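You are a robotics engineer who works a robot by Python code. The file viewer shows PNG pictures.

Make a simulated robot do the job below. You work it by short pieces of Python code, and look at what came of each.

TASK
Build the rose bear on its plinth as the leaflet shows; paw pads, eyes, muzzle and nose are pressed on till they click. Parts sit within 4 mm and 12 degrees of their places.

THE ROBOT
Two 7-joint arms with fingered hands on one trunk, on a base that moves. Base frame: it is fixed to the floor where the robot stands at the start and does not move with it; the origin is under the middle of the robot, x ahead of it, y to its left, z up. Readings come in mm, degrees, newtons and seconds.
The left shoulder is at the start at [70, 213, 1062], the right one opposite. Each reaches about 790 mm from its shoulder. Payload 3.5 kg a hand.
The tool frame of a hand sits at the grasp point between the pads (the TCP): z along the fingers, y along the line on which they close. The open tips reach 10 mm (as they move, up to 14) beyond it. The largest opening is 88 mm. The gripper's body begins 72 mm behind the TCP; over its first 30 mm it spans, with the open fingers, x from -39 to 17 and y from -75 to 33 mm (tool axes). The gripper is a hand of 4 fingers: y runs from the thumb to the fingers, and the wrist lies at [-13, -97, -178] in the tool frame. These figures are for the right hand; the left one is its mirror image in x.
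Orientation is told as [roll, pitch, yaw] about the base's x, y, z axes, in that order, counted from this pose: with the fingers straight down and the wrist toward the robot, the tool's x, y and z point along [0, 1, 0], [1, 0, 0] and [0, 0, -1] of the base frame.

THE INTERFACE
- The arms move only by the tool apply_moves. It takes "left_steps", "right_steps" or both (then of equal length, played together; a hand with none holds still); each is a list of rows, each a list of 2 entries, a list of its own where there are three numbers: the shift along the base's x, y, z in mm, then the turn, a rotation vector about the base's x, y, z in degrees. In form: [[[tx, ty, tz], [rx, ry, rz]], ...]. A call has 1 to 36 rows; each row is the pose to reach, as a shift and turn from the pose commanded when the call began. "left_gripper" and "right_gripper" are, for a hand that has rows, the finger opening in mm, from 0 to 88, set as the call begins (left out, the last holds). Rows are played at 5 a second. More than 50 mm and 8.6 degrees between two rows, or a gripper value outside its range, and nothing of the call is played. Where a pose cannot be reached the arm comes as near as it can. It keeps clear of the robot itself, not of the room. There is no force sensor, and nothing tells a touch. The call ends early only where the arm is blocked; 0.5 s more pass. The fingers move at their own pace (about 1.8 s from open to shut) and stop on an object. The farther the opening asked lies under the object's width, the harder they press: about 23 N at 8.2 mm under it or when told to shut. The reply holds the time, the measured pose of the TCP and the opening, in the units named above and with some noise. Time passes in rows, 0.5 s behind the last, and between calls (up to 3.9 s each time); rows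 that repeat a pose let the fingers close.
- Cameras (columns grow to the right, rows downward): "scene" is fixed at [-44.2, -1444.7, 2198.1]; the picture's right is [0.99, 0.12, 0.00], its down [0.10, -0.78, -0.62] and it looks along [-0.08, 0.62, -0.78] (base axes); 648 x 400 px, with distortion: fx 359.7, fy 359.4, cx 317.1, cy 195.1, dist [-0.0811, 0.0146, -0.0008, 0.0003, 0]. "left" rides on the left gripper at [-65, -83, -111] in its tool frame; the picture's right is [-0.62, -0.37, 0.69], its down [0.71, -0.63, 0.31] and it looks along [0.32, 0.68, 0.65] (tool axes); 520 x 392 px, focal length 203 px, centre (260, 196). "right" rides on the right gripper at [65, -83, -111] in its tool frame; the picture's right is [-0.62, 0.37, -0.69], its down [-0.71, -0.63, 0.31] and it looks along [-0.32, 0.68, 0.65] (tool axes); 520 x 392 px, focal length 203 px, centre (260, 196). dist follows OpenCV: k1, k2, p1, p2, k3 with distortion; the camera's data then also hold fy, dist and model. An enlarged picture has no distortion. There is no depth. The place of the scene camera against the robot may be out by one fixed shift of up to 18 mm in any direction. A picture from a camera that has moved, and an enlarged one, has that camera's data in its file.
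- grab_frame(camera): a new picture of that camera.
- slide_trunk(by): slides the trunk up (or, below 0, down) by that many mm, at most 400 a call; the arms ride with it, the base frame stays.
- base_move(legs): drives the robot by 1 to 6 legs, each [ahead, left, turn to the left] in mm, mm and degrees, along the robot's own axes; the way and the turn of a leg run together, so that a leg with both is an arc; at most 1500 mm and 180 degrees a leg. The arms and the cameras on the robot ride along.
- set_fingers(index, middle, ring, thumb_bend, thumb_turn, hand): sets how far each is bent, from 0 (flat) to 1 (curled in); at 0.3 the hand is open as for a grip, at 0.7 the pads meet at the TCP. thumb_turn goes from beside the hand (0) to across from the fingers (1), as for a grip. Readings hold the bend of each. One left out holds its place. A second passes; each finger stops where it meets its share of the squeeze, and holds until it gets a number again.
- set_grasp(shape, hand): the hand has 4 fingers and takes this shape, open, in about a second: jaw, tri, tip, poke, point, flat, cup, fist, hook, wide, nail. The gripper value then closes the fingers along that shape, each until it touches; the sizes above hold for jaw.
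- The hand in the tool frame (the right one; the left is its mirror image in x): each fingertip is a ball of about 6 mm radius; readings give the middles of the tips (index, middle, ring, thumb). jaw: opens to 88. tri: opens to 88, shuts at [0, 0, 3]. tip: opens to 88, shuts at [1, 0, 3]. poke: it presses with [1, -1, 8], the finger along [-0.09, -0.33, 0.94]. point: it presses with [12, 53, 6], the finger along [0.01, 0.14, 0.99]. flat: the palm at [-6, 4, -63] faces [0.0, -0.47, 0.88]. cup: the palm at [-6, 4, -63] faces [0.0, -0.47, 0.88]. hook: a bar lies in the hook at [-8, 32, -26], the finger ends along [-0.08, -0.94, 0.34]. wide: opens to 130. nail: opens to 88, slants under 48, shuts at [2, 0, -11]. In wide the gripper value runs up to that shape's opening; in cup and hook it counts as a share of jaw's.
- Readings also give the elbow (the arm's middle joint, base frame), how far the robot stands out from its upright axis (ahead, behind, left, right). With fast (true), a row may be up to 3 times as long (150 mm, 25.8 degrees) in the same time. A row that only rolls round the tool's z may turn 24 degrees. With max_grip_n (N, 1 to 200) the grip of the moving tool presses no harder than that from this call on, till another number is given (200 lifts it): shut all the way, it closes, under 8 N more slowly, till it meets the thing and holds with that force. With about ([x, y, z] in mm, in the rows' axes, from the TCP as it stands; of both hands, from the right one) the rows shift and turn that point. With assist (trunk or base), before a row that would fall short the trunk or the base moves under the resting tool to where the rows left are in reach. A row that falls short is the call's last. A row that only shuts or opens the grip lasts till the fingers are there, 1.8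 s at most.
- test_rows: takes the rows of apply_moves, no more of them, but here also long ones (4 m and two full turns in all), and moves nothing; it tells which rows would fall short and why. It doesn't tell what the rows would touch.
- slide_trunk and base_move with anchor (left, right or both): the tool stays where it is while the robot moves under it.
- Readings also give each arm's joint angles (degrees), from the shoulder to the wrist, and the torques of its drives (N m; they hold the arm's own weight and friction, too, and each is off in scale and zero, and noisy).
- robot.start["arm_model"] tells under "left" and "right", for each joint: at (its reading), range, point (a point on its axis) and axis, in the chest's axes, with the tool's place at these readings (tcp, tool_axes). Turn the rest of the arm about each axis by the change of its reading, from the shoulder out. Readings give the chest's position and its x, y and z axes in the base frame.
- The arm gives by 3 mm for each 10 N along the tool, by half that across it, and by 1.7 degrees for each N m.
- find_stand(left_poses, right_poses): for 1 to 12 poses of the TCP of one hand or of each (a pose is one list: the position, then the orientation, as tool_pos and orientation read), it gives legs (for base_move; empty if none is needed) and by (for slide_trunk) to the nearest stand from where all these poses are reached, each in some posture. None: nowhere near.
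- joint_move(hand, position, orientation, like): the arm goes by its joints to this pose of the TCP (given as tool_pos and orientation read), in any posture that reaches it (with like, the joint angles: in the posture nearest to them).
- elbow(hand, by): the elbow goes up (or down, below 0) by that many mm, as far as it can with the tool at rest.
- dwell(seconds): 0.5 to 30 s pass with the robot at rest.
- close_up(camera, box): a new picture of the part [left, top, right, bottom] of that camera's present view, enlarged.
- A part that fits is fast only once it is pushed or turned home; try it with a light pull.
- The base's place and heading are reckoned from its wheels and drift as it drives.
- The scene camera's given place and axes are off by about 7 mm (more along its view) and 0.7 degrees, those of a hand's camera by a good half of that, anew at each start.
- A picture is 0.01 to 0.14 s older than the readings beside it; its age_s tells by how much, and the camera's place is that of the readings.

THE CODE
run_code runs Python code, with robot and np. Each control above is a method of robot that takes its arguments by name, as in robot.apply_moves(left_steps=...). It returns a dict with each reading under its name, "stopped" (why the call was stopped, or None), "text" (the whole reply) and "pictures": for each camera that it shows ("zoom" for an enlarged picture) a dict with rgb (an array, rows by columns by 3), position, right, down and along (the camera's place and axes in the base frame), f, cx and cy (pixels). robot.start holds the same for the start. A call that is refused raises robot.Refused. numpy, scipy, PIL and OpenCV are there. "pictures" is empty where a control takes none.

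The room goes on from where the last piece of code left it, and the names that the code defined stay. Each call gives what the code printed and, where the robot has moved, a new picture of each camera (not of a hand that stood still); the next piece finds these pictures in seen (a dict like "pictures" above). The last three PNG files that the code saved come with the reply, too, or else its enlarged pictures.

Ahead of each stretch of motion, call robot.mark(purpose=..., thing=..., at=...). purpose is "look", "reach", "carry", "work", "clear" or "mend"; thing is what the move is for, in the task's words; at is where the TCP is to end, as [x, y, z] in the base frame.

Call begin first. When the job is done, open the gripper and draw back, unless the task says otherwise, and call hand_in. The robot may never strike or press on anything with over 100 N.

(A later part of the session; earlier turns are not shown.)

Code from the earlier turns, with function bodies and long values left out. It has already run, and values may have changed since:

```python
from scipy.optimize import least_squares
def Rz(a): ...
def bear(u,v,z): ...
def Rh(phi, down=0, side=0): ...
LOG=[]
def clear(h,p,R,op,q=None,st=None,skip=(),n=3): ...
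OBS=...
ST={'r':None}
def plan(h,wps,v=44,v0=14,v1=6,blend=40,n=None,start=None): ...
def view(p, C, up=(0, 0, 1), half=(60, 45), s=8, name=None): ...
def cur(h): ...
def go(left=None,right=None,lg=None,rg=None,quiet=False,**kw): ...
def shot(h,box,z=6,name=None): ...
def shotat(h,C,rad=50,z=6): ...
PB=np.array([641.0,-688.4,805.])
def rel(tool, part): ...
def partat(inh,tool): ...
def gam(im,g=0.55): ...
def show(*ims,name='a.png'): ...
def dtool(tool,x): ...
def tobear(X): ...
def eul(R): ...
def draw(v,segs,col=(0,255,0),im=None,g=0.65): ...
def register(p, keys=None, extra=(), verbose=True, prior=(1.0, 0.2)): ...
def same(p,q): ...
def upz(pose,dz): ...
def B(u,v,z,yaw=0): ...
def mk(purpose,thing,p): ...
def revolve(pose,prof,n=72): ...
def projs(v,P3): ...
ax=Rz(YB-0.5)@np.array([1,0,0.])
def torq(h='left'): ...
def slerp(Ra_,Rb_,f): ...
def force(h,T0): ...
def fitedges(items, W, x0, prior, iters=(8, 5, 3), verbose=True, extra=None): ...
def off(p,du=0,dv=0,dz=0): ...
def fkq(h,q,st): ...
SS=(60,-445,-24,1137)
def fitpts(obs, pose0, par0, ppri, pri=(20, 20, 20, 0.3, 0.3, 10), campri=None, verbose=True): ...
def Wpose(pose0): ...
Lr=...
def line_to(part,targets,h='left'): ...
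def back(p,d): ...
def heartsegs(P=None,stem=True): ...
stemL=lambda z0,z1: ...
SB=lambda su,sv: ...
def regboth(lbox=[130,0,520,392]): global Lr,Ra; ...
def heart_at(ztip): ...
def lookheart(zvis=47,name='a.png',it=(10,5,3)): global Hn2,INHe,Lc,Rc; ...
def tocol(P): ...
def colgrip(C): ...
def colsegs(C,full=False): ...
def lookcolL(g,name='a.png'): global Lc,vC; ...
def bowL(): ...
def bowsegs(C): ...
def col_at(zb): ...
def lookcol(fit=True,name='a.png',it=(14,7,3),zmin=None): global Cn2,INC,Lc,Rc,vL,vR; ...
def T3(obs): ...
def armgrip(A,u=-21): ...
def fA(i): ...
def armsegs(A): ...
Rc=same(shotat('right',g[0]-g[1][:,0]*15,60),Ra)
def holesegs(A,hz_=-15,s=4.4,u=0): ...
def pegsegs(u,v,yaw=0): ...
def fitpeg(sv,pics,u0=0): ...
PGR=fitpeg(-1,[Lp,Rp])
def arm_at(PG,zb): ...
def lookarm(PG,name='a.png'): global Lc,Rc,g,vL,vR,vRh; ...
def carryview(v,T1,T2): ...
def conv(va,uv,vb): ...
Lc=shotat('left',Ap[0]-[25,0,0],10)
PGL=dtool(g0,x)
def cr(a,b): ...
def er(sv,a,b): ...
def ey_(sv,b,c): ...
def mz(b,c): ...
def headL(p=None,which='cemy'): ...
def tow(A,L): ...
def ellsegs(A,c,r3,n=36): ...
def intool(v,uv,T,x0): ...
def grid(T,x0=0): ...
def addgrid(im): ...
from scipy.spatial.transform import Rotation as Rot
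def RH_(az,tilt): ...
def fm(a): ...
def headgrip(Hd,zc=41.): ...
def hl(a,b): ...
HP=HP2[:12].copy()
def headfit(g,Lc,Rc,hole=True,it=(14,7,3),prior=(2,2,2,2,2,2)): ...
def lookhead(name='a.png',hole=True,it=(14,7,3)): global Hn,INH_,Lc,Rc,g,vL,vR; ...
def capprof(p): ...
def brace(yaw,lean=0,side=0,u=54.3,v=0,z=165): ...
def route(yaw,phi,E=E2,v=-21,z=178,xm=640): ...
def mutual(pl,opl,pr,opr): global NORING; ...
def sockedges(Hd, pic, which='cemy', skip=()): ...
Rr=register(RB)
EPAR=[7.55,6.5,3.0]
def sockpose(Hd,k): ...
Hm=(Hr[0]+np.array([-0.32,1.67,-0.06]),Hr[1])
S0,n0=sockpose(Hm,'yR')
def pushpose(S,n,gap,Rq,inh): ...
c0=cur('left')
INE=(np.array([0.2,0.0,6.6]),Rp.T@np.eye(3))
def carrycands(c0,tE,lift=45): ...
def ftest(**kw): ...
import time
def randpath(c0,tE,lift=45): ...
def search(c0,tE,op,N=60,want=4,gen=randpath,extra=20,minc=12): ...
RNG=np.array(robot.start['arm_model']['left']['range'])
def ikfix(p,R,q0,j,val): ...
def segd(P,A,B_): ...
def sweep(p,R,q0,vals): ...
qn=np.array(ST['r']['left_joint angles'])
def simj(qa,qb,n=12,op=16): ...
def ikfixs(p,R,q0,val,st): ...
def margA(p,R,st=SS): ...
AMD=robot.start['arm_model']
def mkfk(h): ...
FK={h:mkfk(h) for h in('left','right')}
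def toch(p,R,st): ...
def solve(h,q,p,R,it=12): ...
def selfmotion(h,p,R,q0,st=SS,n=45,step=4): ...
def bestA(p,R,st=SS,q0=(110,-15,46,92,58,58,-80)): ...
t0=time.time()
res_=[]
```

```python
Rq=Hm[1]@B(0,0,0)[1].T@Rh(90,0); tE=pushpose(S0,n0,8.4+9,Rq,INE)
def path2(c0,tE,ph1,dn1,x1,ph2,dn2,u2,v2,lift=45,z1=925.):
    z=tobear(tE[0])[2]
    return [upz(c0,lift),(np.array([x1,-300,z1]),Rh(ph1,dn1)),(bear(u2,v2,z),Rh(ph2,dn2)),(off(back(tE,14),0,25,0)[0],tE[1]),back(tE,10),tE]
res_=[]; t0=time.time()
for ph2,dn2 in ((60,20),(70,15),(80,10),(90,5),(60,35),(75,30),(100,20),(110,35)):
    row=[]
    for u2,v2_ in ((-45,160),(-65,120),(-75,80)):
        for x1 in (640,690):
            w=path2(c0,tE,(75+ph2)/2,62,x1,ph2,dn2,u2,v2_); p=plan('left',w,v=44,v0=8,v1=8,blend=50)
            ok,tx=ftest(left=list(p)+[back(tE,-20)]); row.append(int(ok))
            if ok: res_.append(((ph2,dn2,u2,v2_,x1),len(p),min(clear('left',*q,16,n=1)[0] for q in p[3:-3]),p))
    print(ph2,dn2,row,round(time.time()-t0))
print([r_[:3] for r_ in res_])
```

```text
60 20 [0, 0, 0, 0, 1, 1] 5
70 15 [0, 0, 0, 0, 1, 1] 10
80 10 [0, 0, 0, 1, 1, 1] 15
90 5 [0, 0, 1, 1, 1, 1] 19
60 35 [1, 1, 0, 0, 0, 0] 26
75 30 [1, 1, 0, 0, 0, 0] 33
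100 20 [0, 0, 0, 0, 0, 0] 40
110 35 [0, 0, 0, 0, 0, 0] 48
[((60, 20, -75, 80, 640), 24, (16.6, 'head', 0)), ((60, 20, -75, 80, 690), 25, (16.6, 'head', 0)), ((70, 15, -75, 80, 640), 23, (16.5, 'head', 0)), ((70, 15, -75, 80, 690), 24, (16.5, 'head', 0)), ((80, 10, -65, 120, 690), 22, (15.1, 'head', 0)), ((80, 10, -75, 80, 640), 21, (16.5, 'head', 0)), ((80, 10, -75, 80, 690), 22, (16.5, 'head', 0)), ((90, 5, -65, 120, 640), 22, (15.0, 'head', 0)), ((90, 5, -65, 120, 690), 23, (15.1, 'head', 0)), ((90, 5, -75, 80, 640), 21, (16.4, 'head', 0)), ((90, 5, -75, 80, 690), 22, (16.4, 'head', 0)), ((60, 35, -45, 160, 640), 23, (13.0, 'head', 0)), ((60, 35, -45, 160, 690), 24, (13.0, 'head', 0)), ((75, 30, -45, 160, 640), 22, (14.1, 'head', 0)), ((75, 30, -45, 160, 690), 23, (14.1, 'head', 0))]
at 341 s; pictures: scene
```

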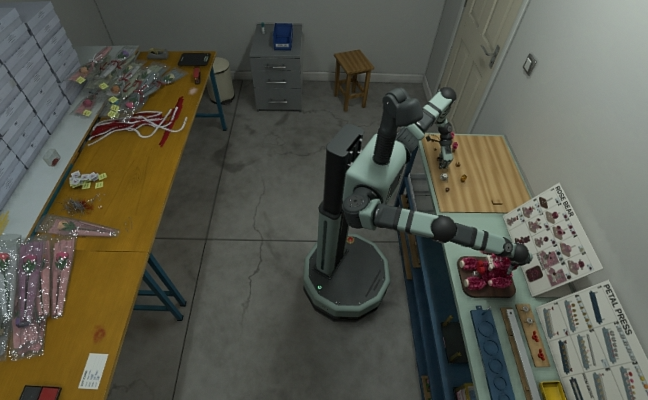

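```python
p_=[r_ for r_ in res_ if r_[0]==(80,10,-75,80,640)][0][3]
print([np.round(q[0]-c0[0],1).tolist() for q in p_[:4]], min(mutual(q,16,cur('right'),88)[0] for q in p_[-10:]))
assert np.abs(p_[0][0]-c0[0])[:2].max()<0.5 and np.abs(p_[1][0]-c0[0])[:2].max()<3
mk('carry','eye',p_[-1][0]); go(left=p_); print(ST['r']['left_fingertips'],ST['r']['stopped'])
def capsegs(pose,par,pegr=2.5,pegl=8.4):
    t=np.linspace(0,2*np.pi,25); L=[]
    for r_,z in ((par[0],0),(par[0],par[1]),(pegr,-pegl+2),(pegr-1.5,-pegl)):
        P=np.stack([r_*np.cos(t),r_*np.sin(t),0*t+z],1); L+=[(P[i],P[i+1]) for i in range(24)]
    return tow(pose,L)
def faceshots():
    global Lr,Rr,Lc,Rc
    Rr=register(shot('right',[100,0,380,330],z=4)); Lr=register(shot('left',[130,0,520,392],z=4))
    Lc=same(shotat('left',bear(-40,0,168),45),Lr); Rc=same(shotat('right',bear(-35,0,175),55),Rr)
faceshots(); g=partat(INE,Lr['tool']); print(tobear(g[0]))
vL=view(Lc,bear(-42,-8,168),half=(42,38),s=11); vR=view(Rc,bear(-42,-8,172),up=ax,half=(42,38),s=11)
sg=tow(Hm,headL(which='ym'))+capsegs(g,EPAR)
show(draw(vL,sg),draw(vR,sg))
```

```text
[[0.0, 0.0, 8.0], [0.1, -0.1, 26.3], [8.9, -14.4, 49.2], [31.0, -50.1, 60.8]] 36.6
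t 346.3 left [ 597.49 -713.72  973.4 ] [91.0, -0.6, -82.1] err [-0.11  0.07 -0.51] [ 0.12  0.05 -0.3 ] open 3.3 q [96, 2, 52, 96, -10, 88, -152] chest 1140.9
[[-8.8, 8.5, 4.4], [8.2, 7.1, 2.9], [20.6, -3.0, -54.8], [-0.7, -10.8, 3.0]] None
reg right 301 d [-0.22  1.21 -0.74  0.02  0.06  0.14] rms 0.06 true-cmd [-2.39  1.53 -0.41] [0.24 0.18 0.04]
reg left 136 d [-0.16  2.1  -1.08  0.08  0.14  0.15] rms 0.1 true-cmd [-0.62  2.46 -0.86] [ 0.16  0.2  -0.07]
[-52.85 -21.75 176.87]
at 346 s; pictures: scene, left, a.png
```

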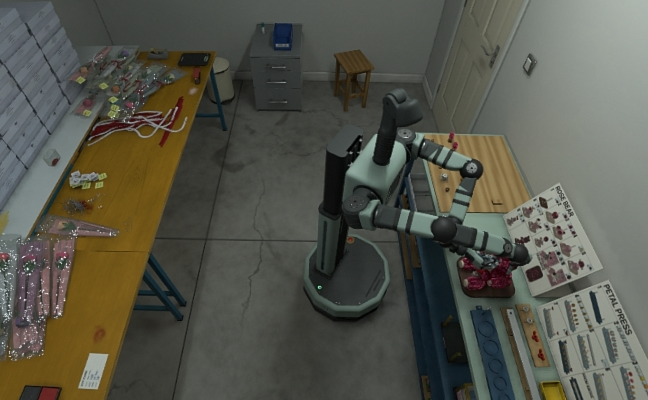

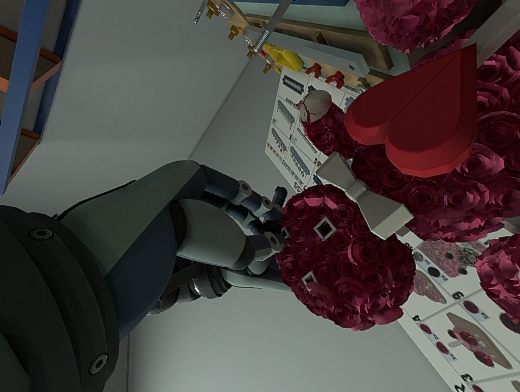

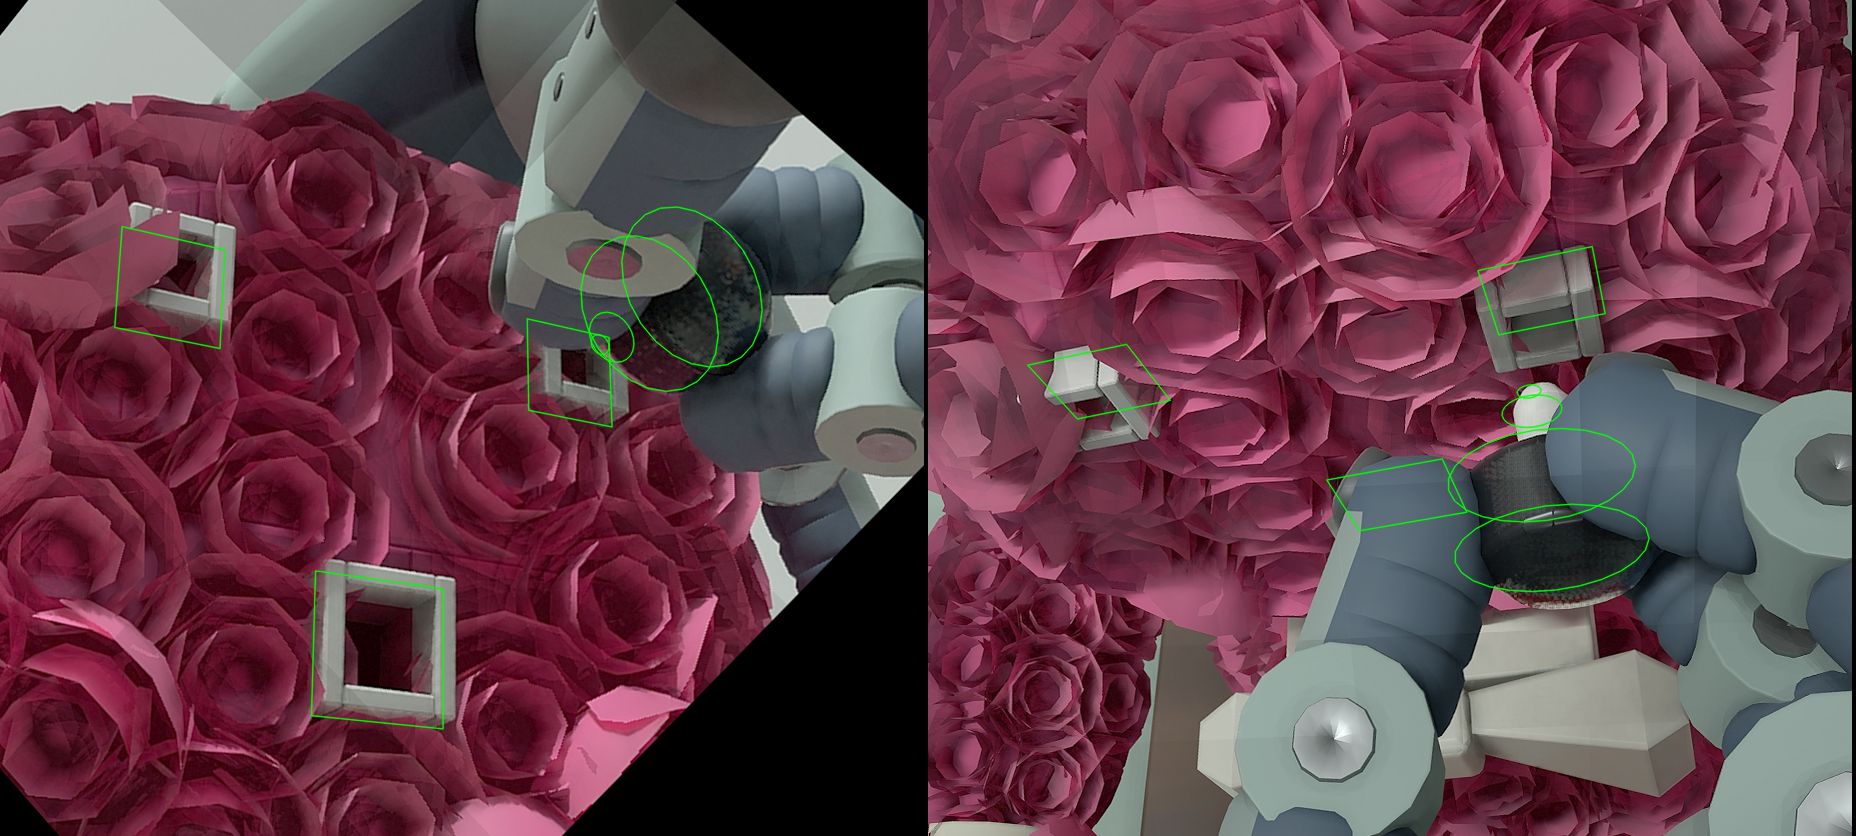

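```python
o=928
ob=[(vL,1.5,[(ey_(1,-1,1),(236,226)),(ey_(1,-1,-1),(231,323)),(ey_(1,1,1),(131,202)),(mz(1,1),(329,560)),(mz(-1,1),(455,579)),(mz(-1,-1),(454,716)),(mz(1,-1),(326,703)),(ey_(-1,-1,-1),(628,411)),(ey_(-1,1,-1),(546,394))]),
    (vR,1.5,[(ey_(-1,-1,1),(1596-o,288)),(ey_(-1,-1,-1),(1604-o,354)),(ey_(-1,1,-1),(1496-o,375)),(ey_(-1,1,1),(1480-o,313)),(ey_(1,-1,-1),(1160-o,436)),(ey_(1,-1,1),(1118-o,380))])]
Hn,_=fitpts(ob,Hm,HP,[0.1]*12,pri=(5,5,3,2,2,4),campri=[0.3,0.3]); print(tobear(Hn[0]),eul(Hn[1]),tobear(sockpose(Hn,'yR')[0]))
print(ST['r']['right_fingertips'],ST['r']['right_bend'],ST['r']['right_tool_pos'],ST['r']['right_joint torques'],LOG[-4]['right_joint torques'])
for tp in ST['r']['right_fingertips'][:1]:
    P=Hn[1].T@(Rr['tool'][0]+Rr['tool'][1]@np.array(tp)-Hn[0]); print(np.round(P,1),round(float(np.hypot(P[0],P[1])),1))
vv=view(Rr,bear(-45,0,120),up=ax,half=(110,75),s=5); v2_=view(Lr,bear(-55,0,100),half=(70,75),s=5)
sg=tow(Hn,headL())+bowsegs(col_at(111.35))+heartsegs(heart_at(0))+armsegs(arm_at(PGL,77.2))+armsegs(arm_at(PGR,77.2))
show(draw(vv,sg),draw(v2_,sg))
```

```text
pose [ 650.17 -684.39  916.1 ] [-0.05 -0.59  8.28] sd [0.57 0.3  0.43 0.14 0.5  0.2 ]
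par [ 90.32   6.29  39.4   75.17   6.04 -35.96  20.94  58.68   4.81 -36.41  27.87   6.15] sd [0.1  0.1  0.1  0.1  0.1  0.1  0.06 0.1  0.04 0.1  0.1  0.05] cam [ 0.  -0.1  0.  -0.   0.1 -0. ]
res max 1.5 rms 0.77
[ -3.98  -0.21 119.62] [-0.05 -0.59  2.96] [-39.41 -22.99 177.83]
[[5.9, 49.5, 1.7], [-10.6, 50.5, 3.2], [-22.8, 49.6, -0.3], [-0.3, -50.1, 0.9]] [0.29, 0.3, 0.3, 0.3, 0.97] [677.8, -724.3, 965.5] [22.97, 0.5, 1.47, -2.42, -0.58, -0.21, 0.04] [23.6, -0.05, 1.73, -1.93, -0.75, -0.57, 0.0]
[60.2 -7.5 45.6] 60.7
at 346 s; pictures: a.png
```

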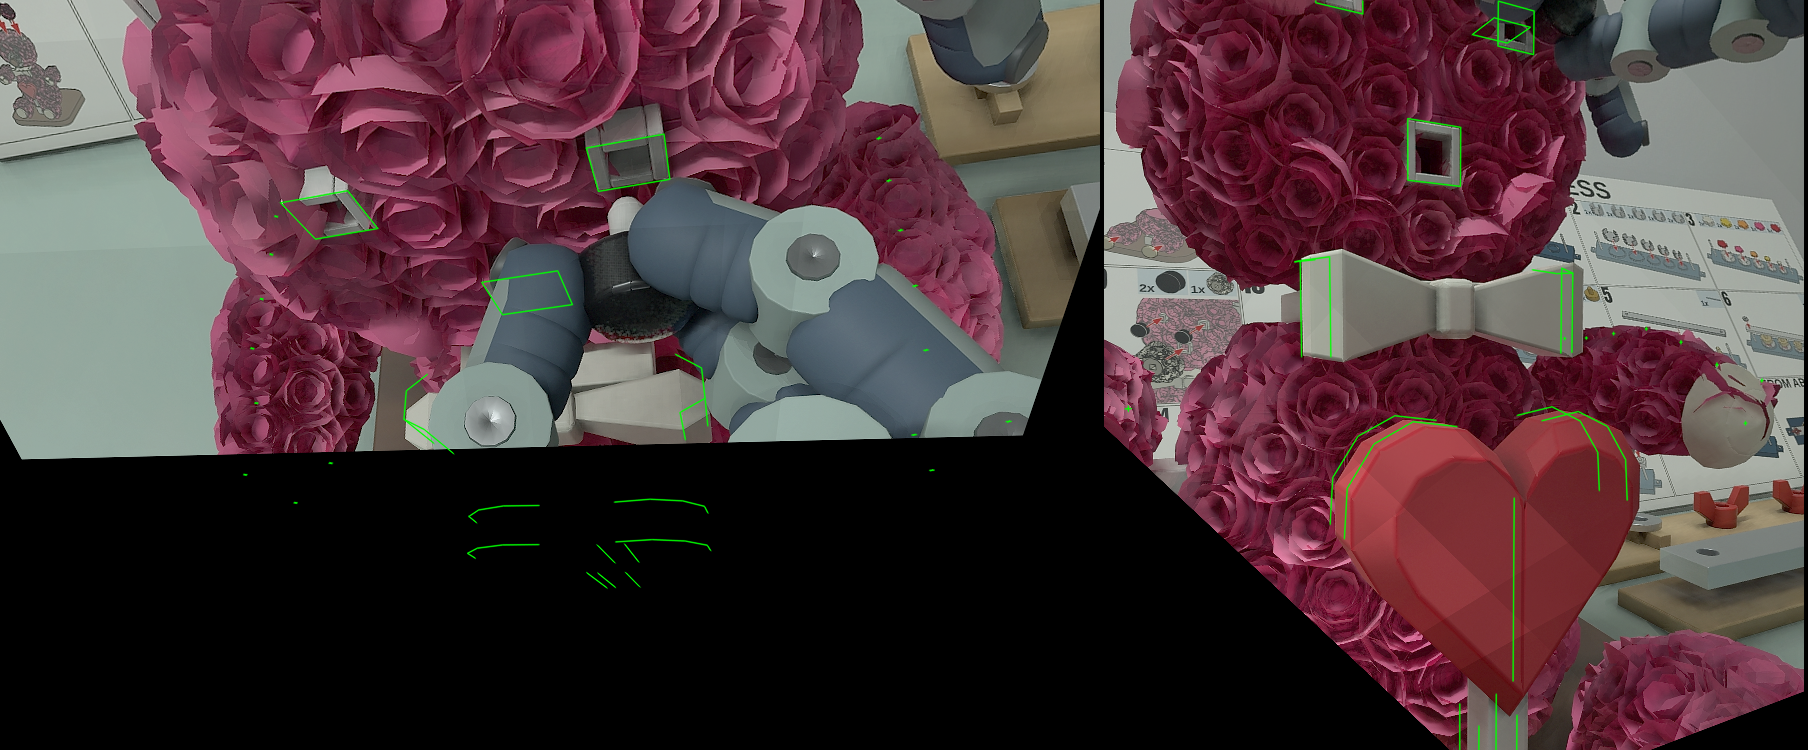

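```python
BEARK=['plinth','post','hsock','belly','legR','legL','tail','pad1','pad2','chest','bar','pegL','pegR','heart','collar','bow','armR','armL','head','earsL','earsR']
def shiftbear(du,dv):
    global PB
    d=bear(du,dv,0)-bear(0,0,0)
    for k in BEARK:
        o_=OBS[k]; OBS[k]=(o_[0],np.array(o_[1])+d)+tuple(o_[2:])
    PB=PB+d
shiftbear(-4.2,-0.5); print(tobear(Hn[0]))
def eyeviews(g,par=None,pegl=8.4,pegr=2.5,name='a.png',hw=16):
    global vLe,vRe
    par=EPAR if par is None else par
    vLe=view(Lc,g[0]-g[1][:,2]*2,half=(hw,hw),s=450/hw); vRe=view(Rc,g[0]-g[1][:,2]*3,up=ax,half=(hw,hw),s=450/hw)
    sg=tow(Hn,headL(which='ym'))+capsegs(g,par,pegr,pegl)
    show(draw(vLe,sg),draw(vRe,sg),name=name)
eyeviews(g)
```

```text
[  0.22   0.29 119.62]
at 346 s; pictures: a.png
```

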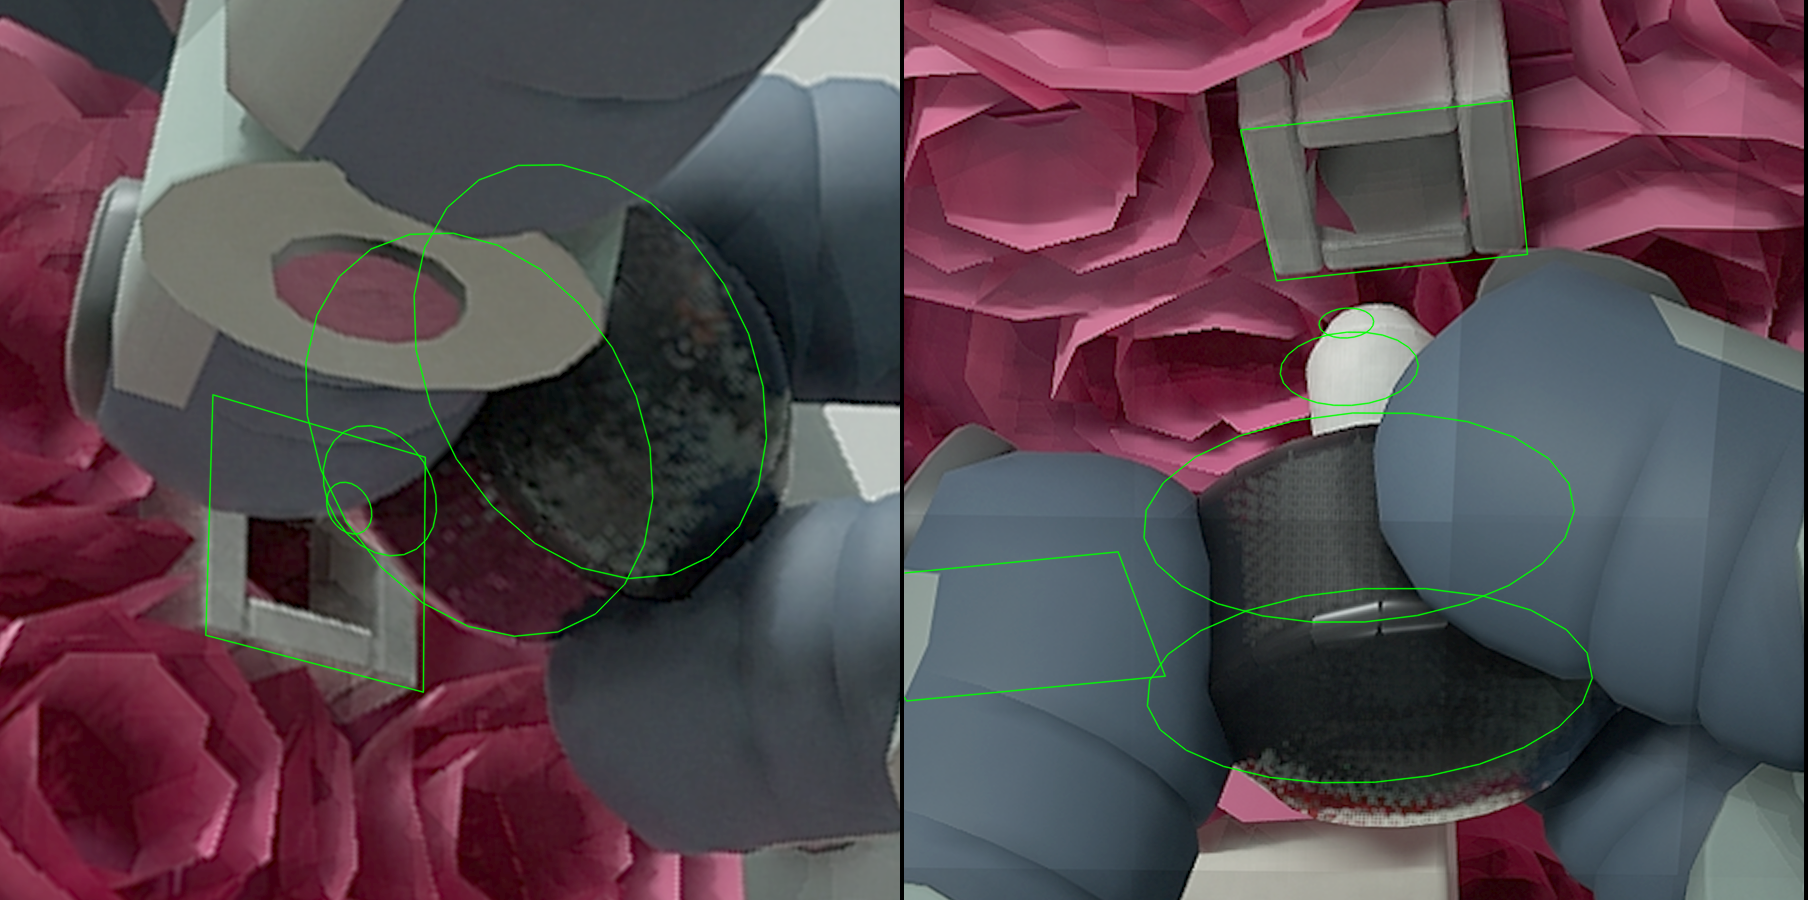

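```python
def hulld(v,P3,uv):
    Q=projs(v,P3); Hh=ConvexHull(Q); return (np.array(uv,float)@Hh.equations[:,:2].T+Hh.equations[:,2]).max(1)
def circd(v,P3,uv):
    Q=projs(v,P3); uv=np.array(uv,float); A=Q; Bq=np.roll(Q,-1,0); d=Bq-A
    t=np.clip(((uv[:,None]-A)*d).sum(-1)/(d*d).sum(-1),0,1); D_=uv[:,None]-(A+t[...,None]*d); dist=np.linalg.norm(D_,axis=-1); i=dist.argmin(1); k=np.arange(len(uv))
    return dist[k,i]*np.sign(d[i,0]*D_[k,i,1]-d[i,1]*D_[k,i,0])
def fitcap(g,obs,par,pegr=2.5,pegl=8.4,pri=(2,2,2,3,3),lpri=0.01,sig=3):
    def mod(x):
        pose=dtool(g,np.r_[x[:5],0]); L=pegl+x[5]
        return pose,{'cap':revolve(pose,capprof(par),60),'peg':revolve(pose,[(pegr,0),(pegr,-L+2),(pegr-1.5,-L)],40),'top':revolve(pose,[(par[0],par[1])],60),'bot':revolve(pose,[(par[0],0)],60)}
    def res(x):
        _,M=mod(x); return np.r_[np.concatenate([(hulld if k in('cap','peg') else circd)(v,M[k],uv)/sig for v,k,uv in obs]),x/np.r_[pri,lpri]]
    s=least_squares(res,np.zeros(6),loss='soft_l1',f_scale=1.5); sd=np.sqrt(np.diag(np.linalg.inv(s.jac.T@s.jac)))
    print('x',np.round(s.x,2),'sd',np.round(sd,2),'res',np.round(s.fun[:-6],1)); return mod(s.x)[0],pegl+s.x[5]
o=904
obs=[(vLe,'cap',[(660,220),(720,275),(770,350),(790,430),(783,490),(360,530),(400,578),(470,630),(530,643)]),(vLe,'top',[(500,490),(560,560),(620,597)]),
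     (vRe,'cap',[(1220-o,478),(1290-o,443),(1370-o,426),(1260-o,788),(1330-o,820),(1420-o,827),(1500-o,811),(1560-o,775)]),(vRe,'top',[(1315-o,622),(1380-o,604),(1415-o,601)]),
     (vRe,'peg',[(1312-o,425),(1307-o,375),(1330-o,327),(1380-o,303),(1415-o,318),(1432-o,338)])]
Eg,PL=fitcap(g,obs,EPAR,lpri=1.5)
def report(Eg,k,pegl):
    S_,n_=sockpose(Hn,k); tip=Eg[0]-Eg[1][:,2]*pegl
    print('in head frame: tip',np.round(Hn[1].T@(tip-S_),2),'cap',np.round(Hn[1].T@(Eg[0]-S_),2),'axis tilt (v,z) deg',np.round(np.degrees(Hn[1].T@-Eg[1][:,2])[1:],1),'head',tobear(Hn[0]),eul(Hn[1]))
INE=rel(Lr['tool'],Eg); print(INE[0],PL); report(Eg,'yR',PL); eyeviews(Eg,pegl=PL)
```

```text
x [-0.19 -0.96 -0.82 -0.71  0.79  1.15] sd [0.05 0.05 0.09 2.93 0.67 0.15] res [-1.3 -1.7 -0.5 -0.7 -2.2  1.6 -0.4 -2.2 -5.  -2.2 -0.3  1.5 -0.5  0.5  1.  -1.8 -0.8  0.6  1.4  2.4 -2.8 -0.4  0.  -0.4  0.3  0.6 -0.8  1.1 -0.4]
[-0.62  0.92  6.26] 9.552415587695679
in head frame: tip [-4.15  1.02 -1.75] cap [-13.7    1.    -1.64] axis tilt (v,z) deg [ 0.1 -0.6] head [  0.22   0.29 119.62] [-0.05 -0.59  2.96]
at 346 s; pictures: a.png
```

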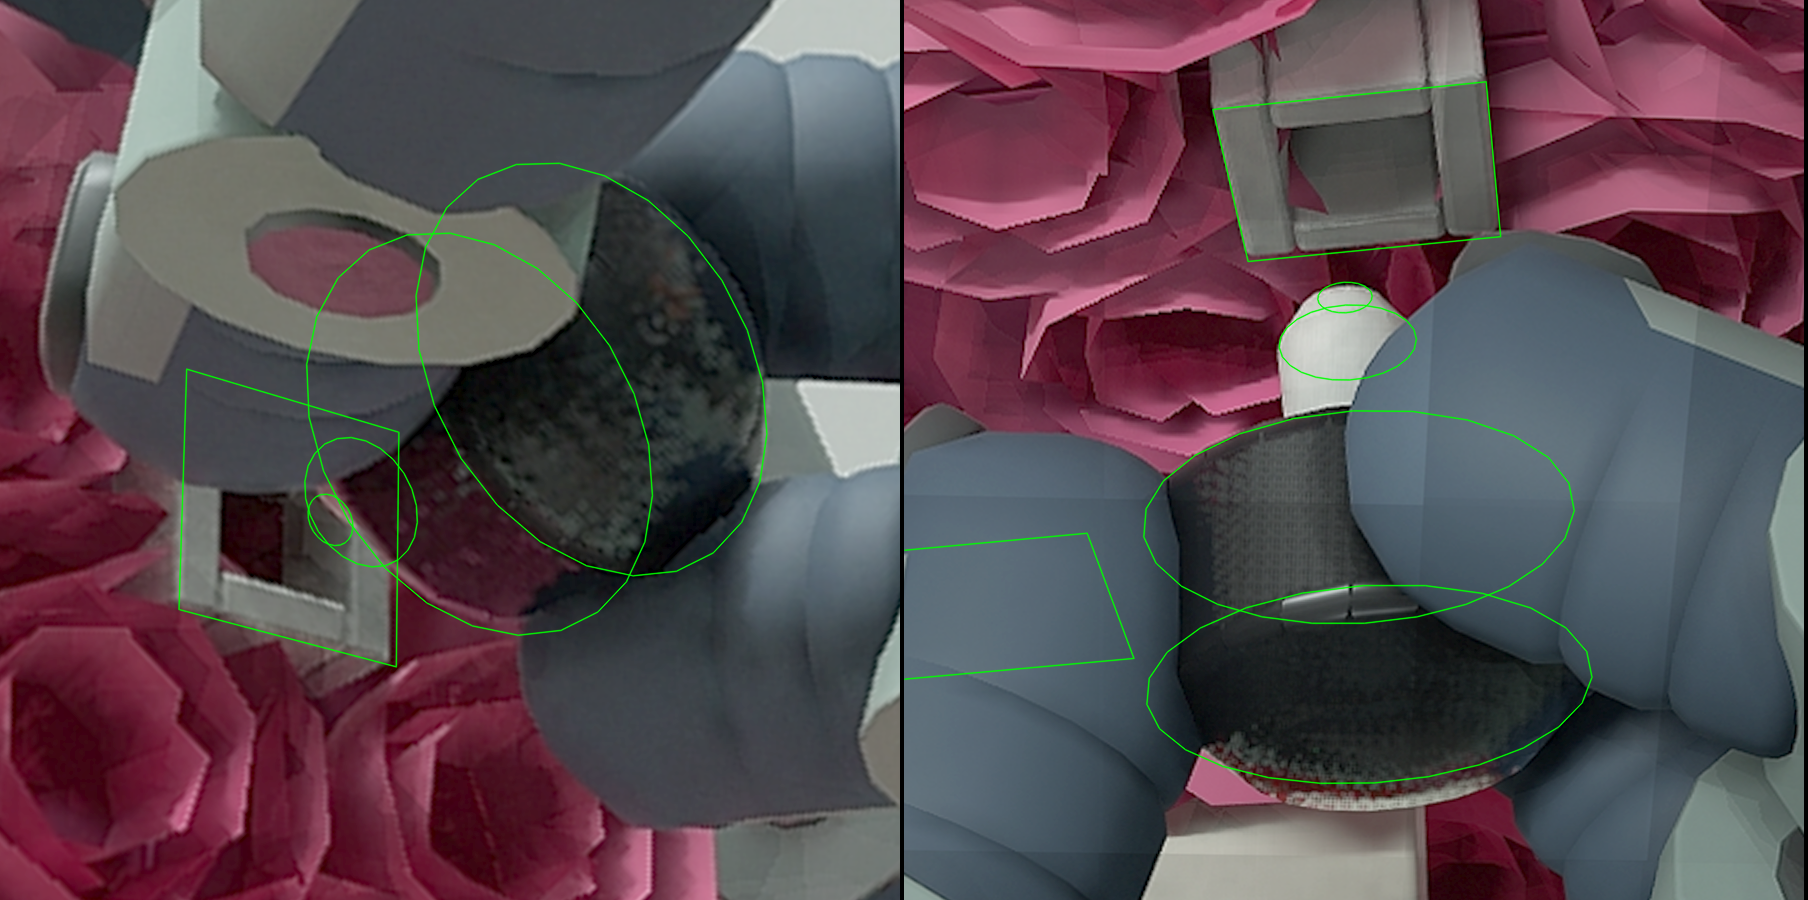

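```python
show(gam(vLe['rgb']),gam(vRe['rgb']),name='b.png')
def fitcap(g,obs,par,pegr=2.5,pegl=8.4,pri=(2,2,2,5,5,5),ppri=(.01,.01,.01,.01),sig=3):
    def mod(x):
        pose=dtool(g,x[:6]); L=pegl+x[9]; pa=np.array(par)+x[6:9]
        return pose,{'cap':revolve(pose,capprof(pa),60),'peg':revolve(pose,[(pegr,0),(pegr,-L+2),(pegr-1.5,-L)],40),'top':revolve(pose,[(pa[0],pa[1])],60),'bot':revolve(pose,[(pa[0],0)],60)},pa,L
    def res(x):
        M=mod(x)[1]; return np.r_[np.concatenate([(hulld if k in('cap','peg') else circd)(v,M[k],uv)/sig for v,k,uv in obs]),x/np.r_[pri,ppri]]
    s=least_squares(res,np.zeros(10),loss='soft_l1',f_scale=1.5); sd=np.sqrt(np.diag(np.linalg.inv(s.jac.T@s.jac)))
    print('x',np.round(s.x,2),'sd',np.round(sd,2),'res',np.round(s.fun[:-10],1)); m=mod(s.x); return m[0],m[2],m[3]
Eg2,pa,PL=fitcap(g,obs,EPAR,ppri=(.15,.3,.6,1.5)); report(Eg2,'yR',PL)
Eg3,pa3,PL3=fitcap(g,obs,EPAR,ppri=(.15,.3,.6,.01)); report(Eg3,'yR',PL3)
```

```text
x [ 0.15 -1.05 -0.67 -0.81 -0.65  1.12 -0.19  0.13  0.48  0.62] sd [0.1  0.05 0.1  4.44 0.92 0.54 0.06 0.09 0.17 0.19] res [-0.  -1.4 -0.8  0.8 -0.8  2.5  0.2 -1.7 -4.  -0.9 -0.   1.3  0.1  0.2  0.   0.1 -0.7  0.5  1.   1.8 -1.1  0.6  0.5 -0.3  0.1  0.5 -0.8  1.3 -0.4]
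in head frame: tip [-4.36  1.07 -1.37] cap [-13.38   0.87  -1.5 ] axis tilt (v,z) deg [1.2 0.8] head [  0.22   0.29 119.62] [-0.05 -0.59  2.96]
x [ 0.39 -1.1  -0.42 -0.97 -2.38  1.65 -0.28  0.18  0.94  0.  ] sd [0.08 0.05 0.08 4.43 0.79 0.52 0.05 0.09 0.15 0.01] res [ 0.  -3.  -2.6  1.   0.5  2.8  0.4 -1.1 -2.6 -1.  -0.7  0.7 -0.3 -0.5 -1.   1.4 -0.6  0.7  0.8  0.7 -0.3  1.1  0.7 -0.1  0.   1.1 -0.1  1.8  0.2]
in head frame: tip [-4.76  1.05 -0.89] cap [-13.14   0.79  -1.25] axis tilt (v,z) deg [1.8 2.5] head [  0.22   0.29 119.62] [-0.05 -0.59  2.96]
at 346 s; pictures: b.png
```

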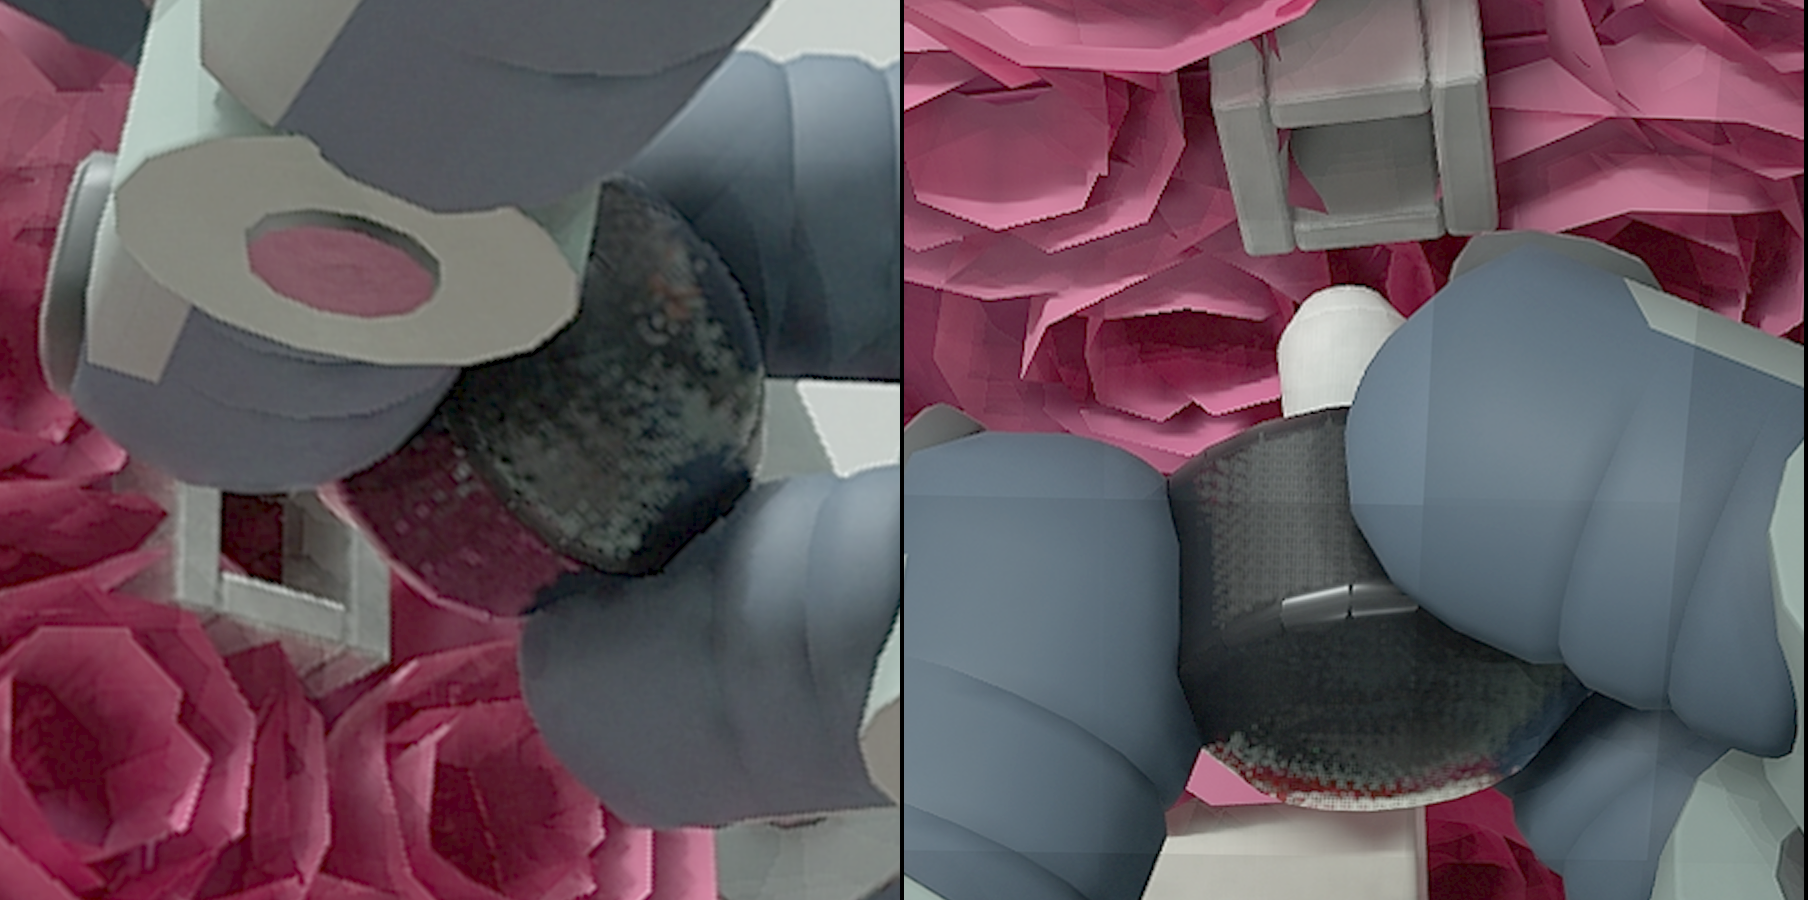

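```python
EPAR=list(pa); PL=8.8
Eg=(0.5*(Eg2[0]+Eg3[0]),slerp(Eg2[1],Eg3[1],.5)); INE=rel(Lr['tool'],Eg)
def seat_at(Eg,k,gap,rot=1.0):
    S_,n_=sockpose(Hn,k); a=Eg[1][:,2]; rv=np.cross(a,n_); R=Rot.from_rotvec(rv*rot).as_matrix()@Eg[1]
    return (S_+n_*gap,R)
def facefit(skipL=(),skipR=(),it=(12,6,3),pri=(2,2,1,1,1,3)):
    global Hn
    x=fitedges([(Lc,sockedges(Hn,Lc,'ym',skipL)),(Rc,sockedges(Hn,Rc,'cey',skipR))],Wpose(Hn),np.zeros(6),pri,it)
    Hn=dtool(Hn,x)
def faceshots():
    global Lr,Rr,Lc,Rc
    Rr=register(shot('right',[100,0,380,330],z=4)); Lr=register(shot('left',[130,0,520,392],z=4))
    Lc=same(shotat('left',bear(-40,0,165),48),Lr); Rc=same(shotat('right',bear(-22,0,185),55),Rr)
rows=line_to(Eg,[seat_at(Eg,'yR',gp) for gp in (11.5,9.5,7,4)]); T0=torq('left')
mk('carry','eye',rows[-1][0]); go(left=rows); print(force('left',T0))
faceshots(); facefit(('yR',),('yR','yL','eL')); g=partat(INE,Lr['tool']); report(g,'yR',PL); eyeviews(g,pegl=PL,hw=20)
```

```text
t 347.4 left [ 606.2  -714.18  976.5 ] [89.4, -0.6, -83.4] err [-0.65 -1.07  0.94] [ 0.12  0.02 -0.09] open 3.1 q [97, 4, 52, 96, -10, 84, -152] chest 1140.9
[0.6 0.1 0.5]
reg right 299 d [-0.21  1.9  -0.33  0.02  0.    0.1 ] rms 0.06 true-cmd [-2.79  1.56 -1.19] [0.14 0.25 0.15]
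reg left 118 d [-0.73  2.18 -0.83  0.11  0.08  0.05] rms 0.09 true-cmd [-1.4   1.87 -1.09] [ 0.22  0.08 -0.05]
fit [ 1.68 -0.24  0.65  0.12 -1.12  0.42] sd [0.17 0.19 0.13 0.15 0.24 0.19] res [-0.7  1.7 -0.  -0.5 -2.5  0.2  1.3  0.5]
in head frame: tip [ 3.25  0.22 -0.2 ] cap [-5.55  0.28 -0.04] axis tilt (v,z) deg [-0.4 -1. ] head [  1.87  -0.11 120.27] [-0.1  -1.71  3.38]
at 347 s; pictures: scene, left, a.png
```

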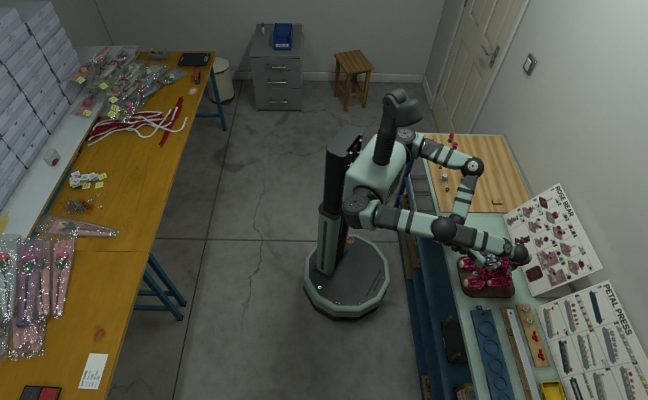

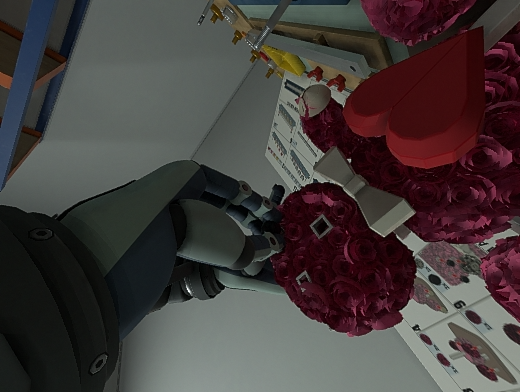

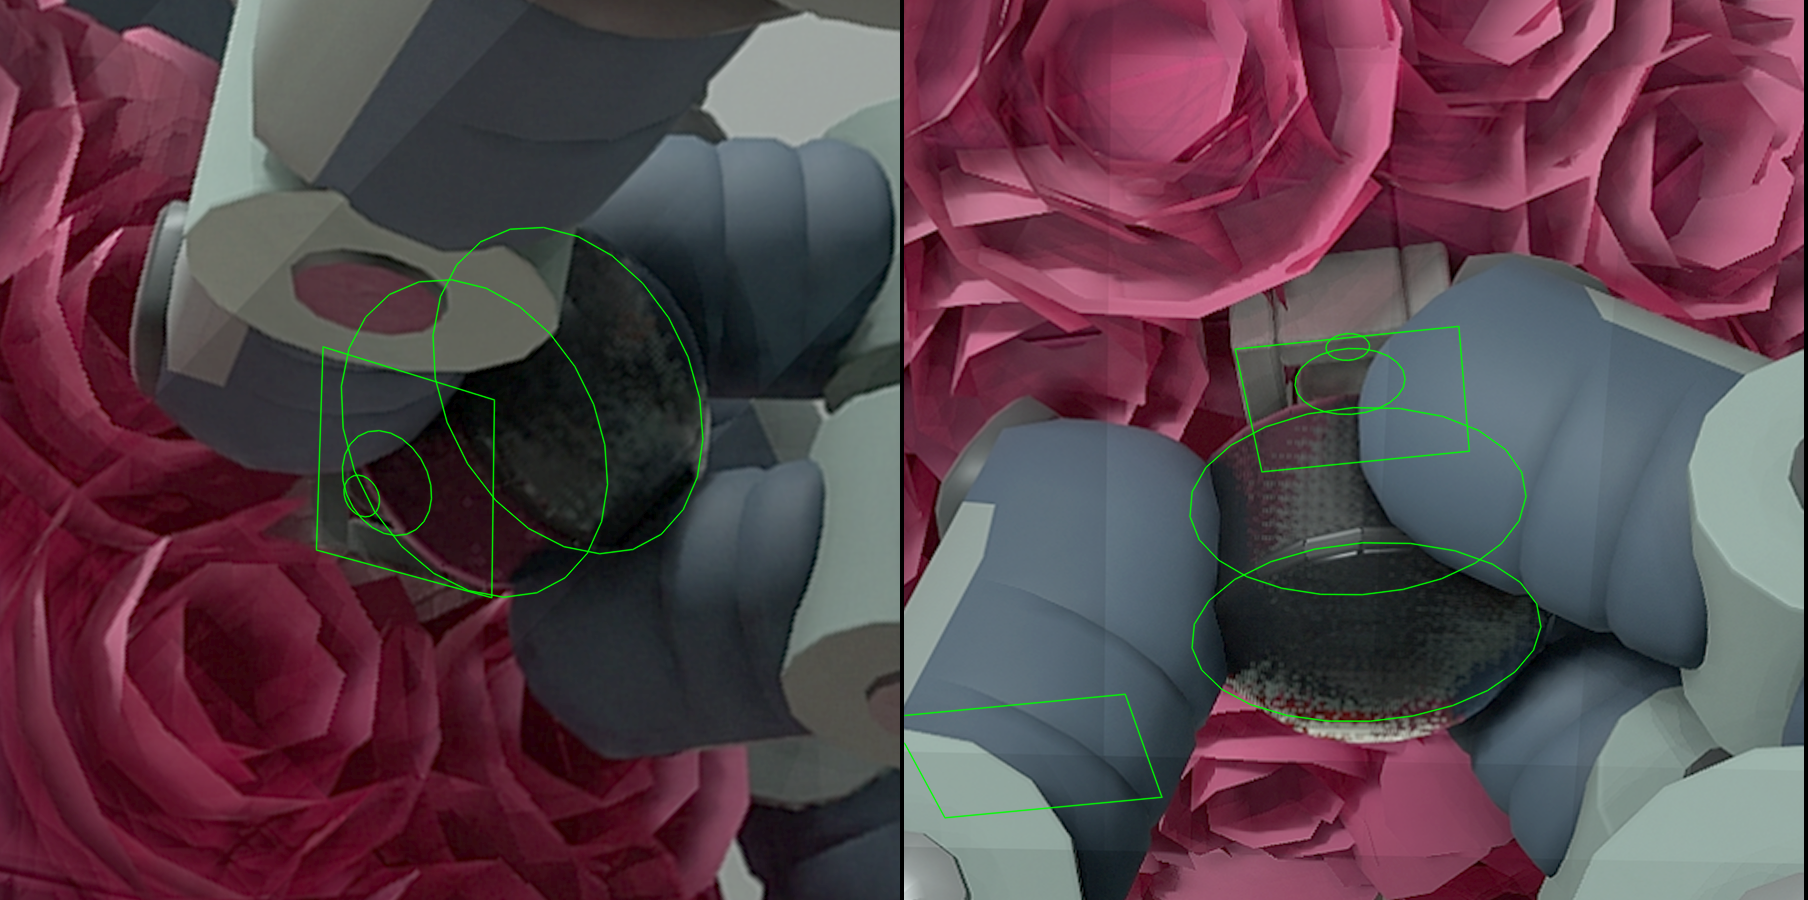

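```python
dirv=Hn[1][:,0].copy(); dirv[2]=0; dirv/=np.linalg.norm(dirv)
def fwd(p,d): return (p[0]+dirv*d,p[1])
cL=cur('left'); cR=cur('right'); TL0=torq('left'); TR0=torq('right')
mk('work','eye',fwd(cL,12)[0])
go(left=[fwd(cL,d) for d in (3,5.2,9,12.5)],right=[fwd(cR,-d) for d in (1,2,4.5,7)])
print(force('left',TL0),force('right',TR0),ST['r']['left_fingertips'],ST['r']['right_fingertips'][0])
def presscheck(k,skipL,skipR,pegl,par=None,hw=20,pegr=2.5):
    global g
    faceshots(); facefit(skipL,skipR,it=(22,10,4),pri=(4,3,1.5,1,1.5,3)); g=partat(INE,Lr['tool']); report(g,k,pegl)
    P=Hn[1].T@(Rr['tool'][0]+Rr['tool'][1]@np.array(ST['r']['right_fingertips'][0])-Hn[0]); print('brace tip',np.round(P,1),round(float(np.hypot(P[0],P[1])),1))
    eyeviews(g,par,pegl=pegl,hw=hw,pegr=pegr)
presscheck('yR',('yR',),('yR','yL','eL'),PL,hw=26)
```

```text
t 348.7 left [ 610.19 -713.26  975.  ] [89.1, -0.5, -83.7] err [-9.01 -2.04 -0.56] [ 0.19  0.33 -0.39] open 3.4 q [97, 5, 52, 95, -10, 83, -151] chest 1140.5
t 348.7 right [ 674.15 -725.46  966.  ] [-12.0, -0.1, 44.5] err [-0.78 -0.66  0.43] [ 0.07 -0.07 -0.56] open 88.2 q [112, -1, 32, 50, 2, -37, -68] chest 1140.5
[13.3  0.3 -1.6] [-6.1 -0.1 -3.9] [[-6.9, 8.7, 4.4], [7.9, 8.4, 3.8], [20.6, -3.0, -54.8], [1.1, -9.1, 1.8]] [1.5, 52.9, 0.4]
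reg right 305 d [0.43 1.47 0.28 0.09 0.06 0.07] rms 0.06 true-cmd [-0.37  1.3   1.89] [ 0.19 -0.05 -0.49]
reg left 123 d [-2.03  1.28 -1.23  0.11  0.07  0.06] rms 0.09 true-cmd [-9.28 -0.65 -1.67] [ 0.23  0.36 -0.35]
fit [ 2.74 -0.67  0.04 -0.01 -0.07  1.23] sd [0.17 0.19 0.14 0.14 0.26 0.21] res [-0.7  1.3  0.  -0.5 -1.8  0.3  1.4  0.1]
in head frame: tip [ 4.58  0.59 -0.9 ] cap [-4.21  0.88 -0.69] axis tilt (v,z) deg [-1.9 -1.4] head [  4.53  -1.03 120.31] [-0.12 -1.78  4.6 ]
brace tip [57.2 -9.8 48.3] 58.0
at 349 s; pictures: scene, right, left, a.png
```

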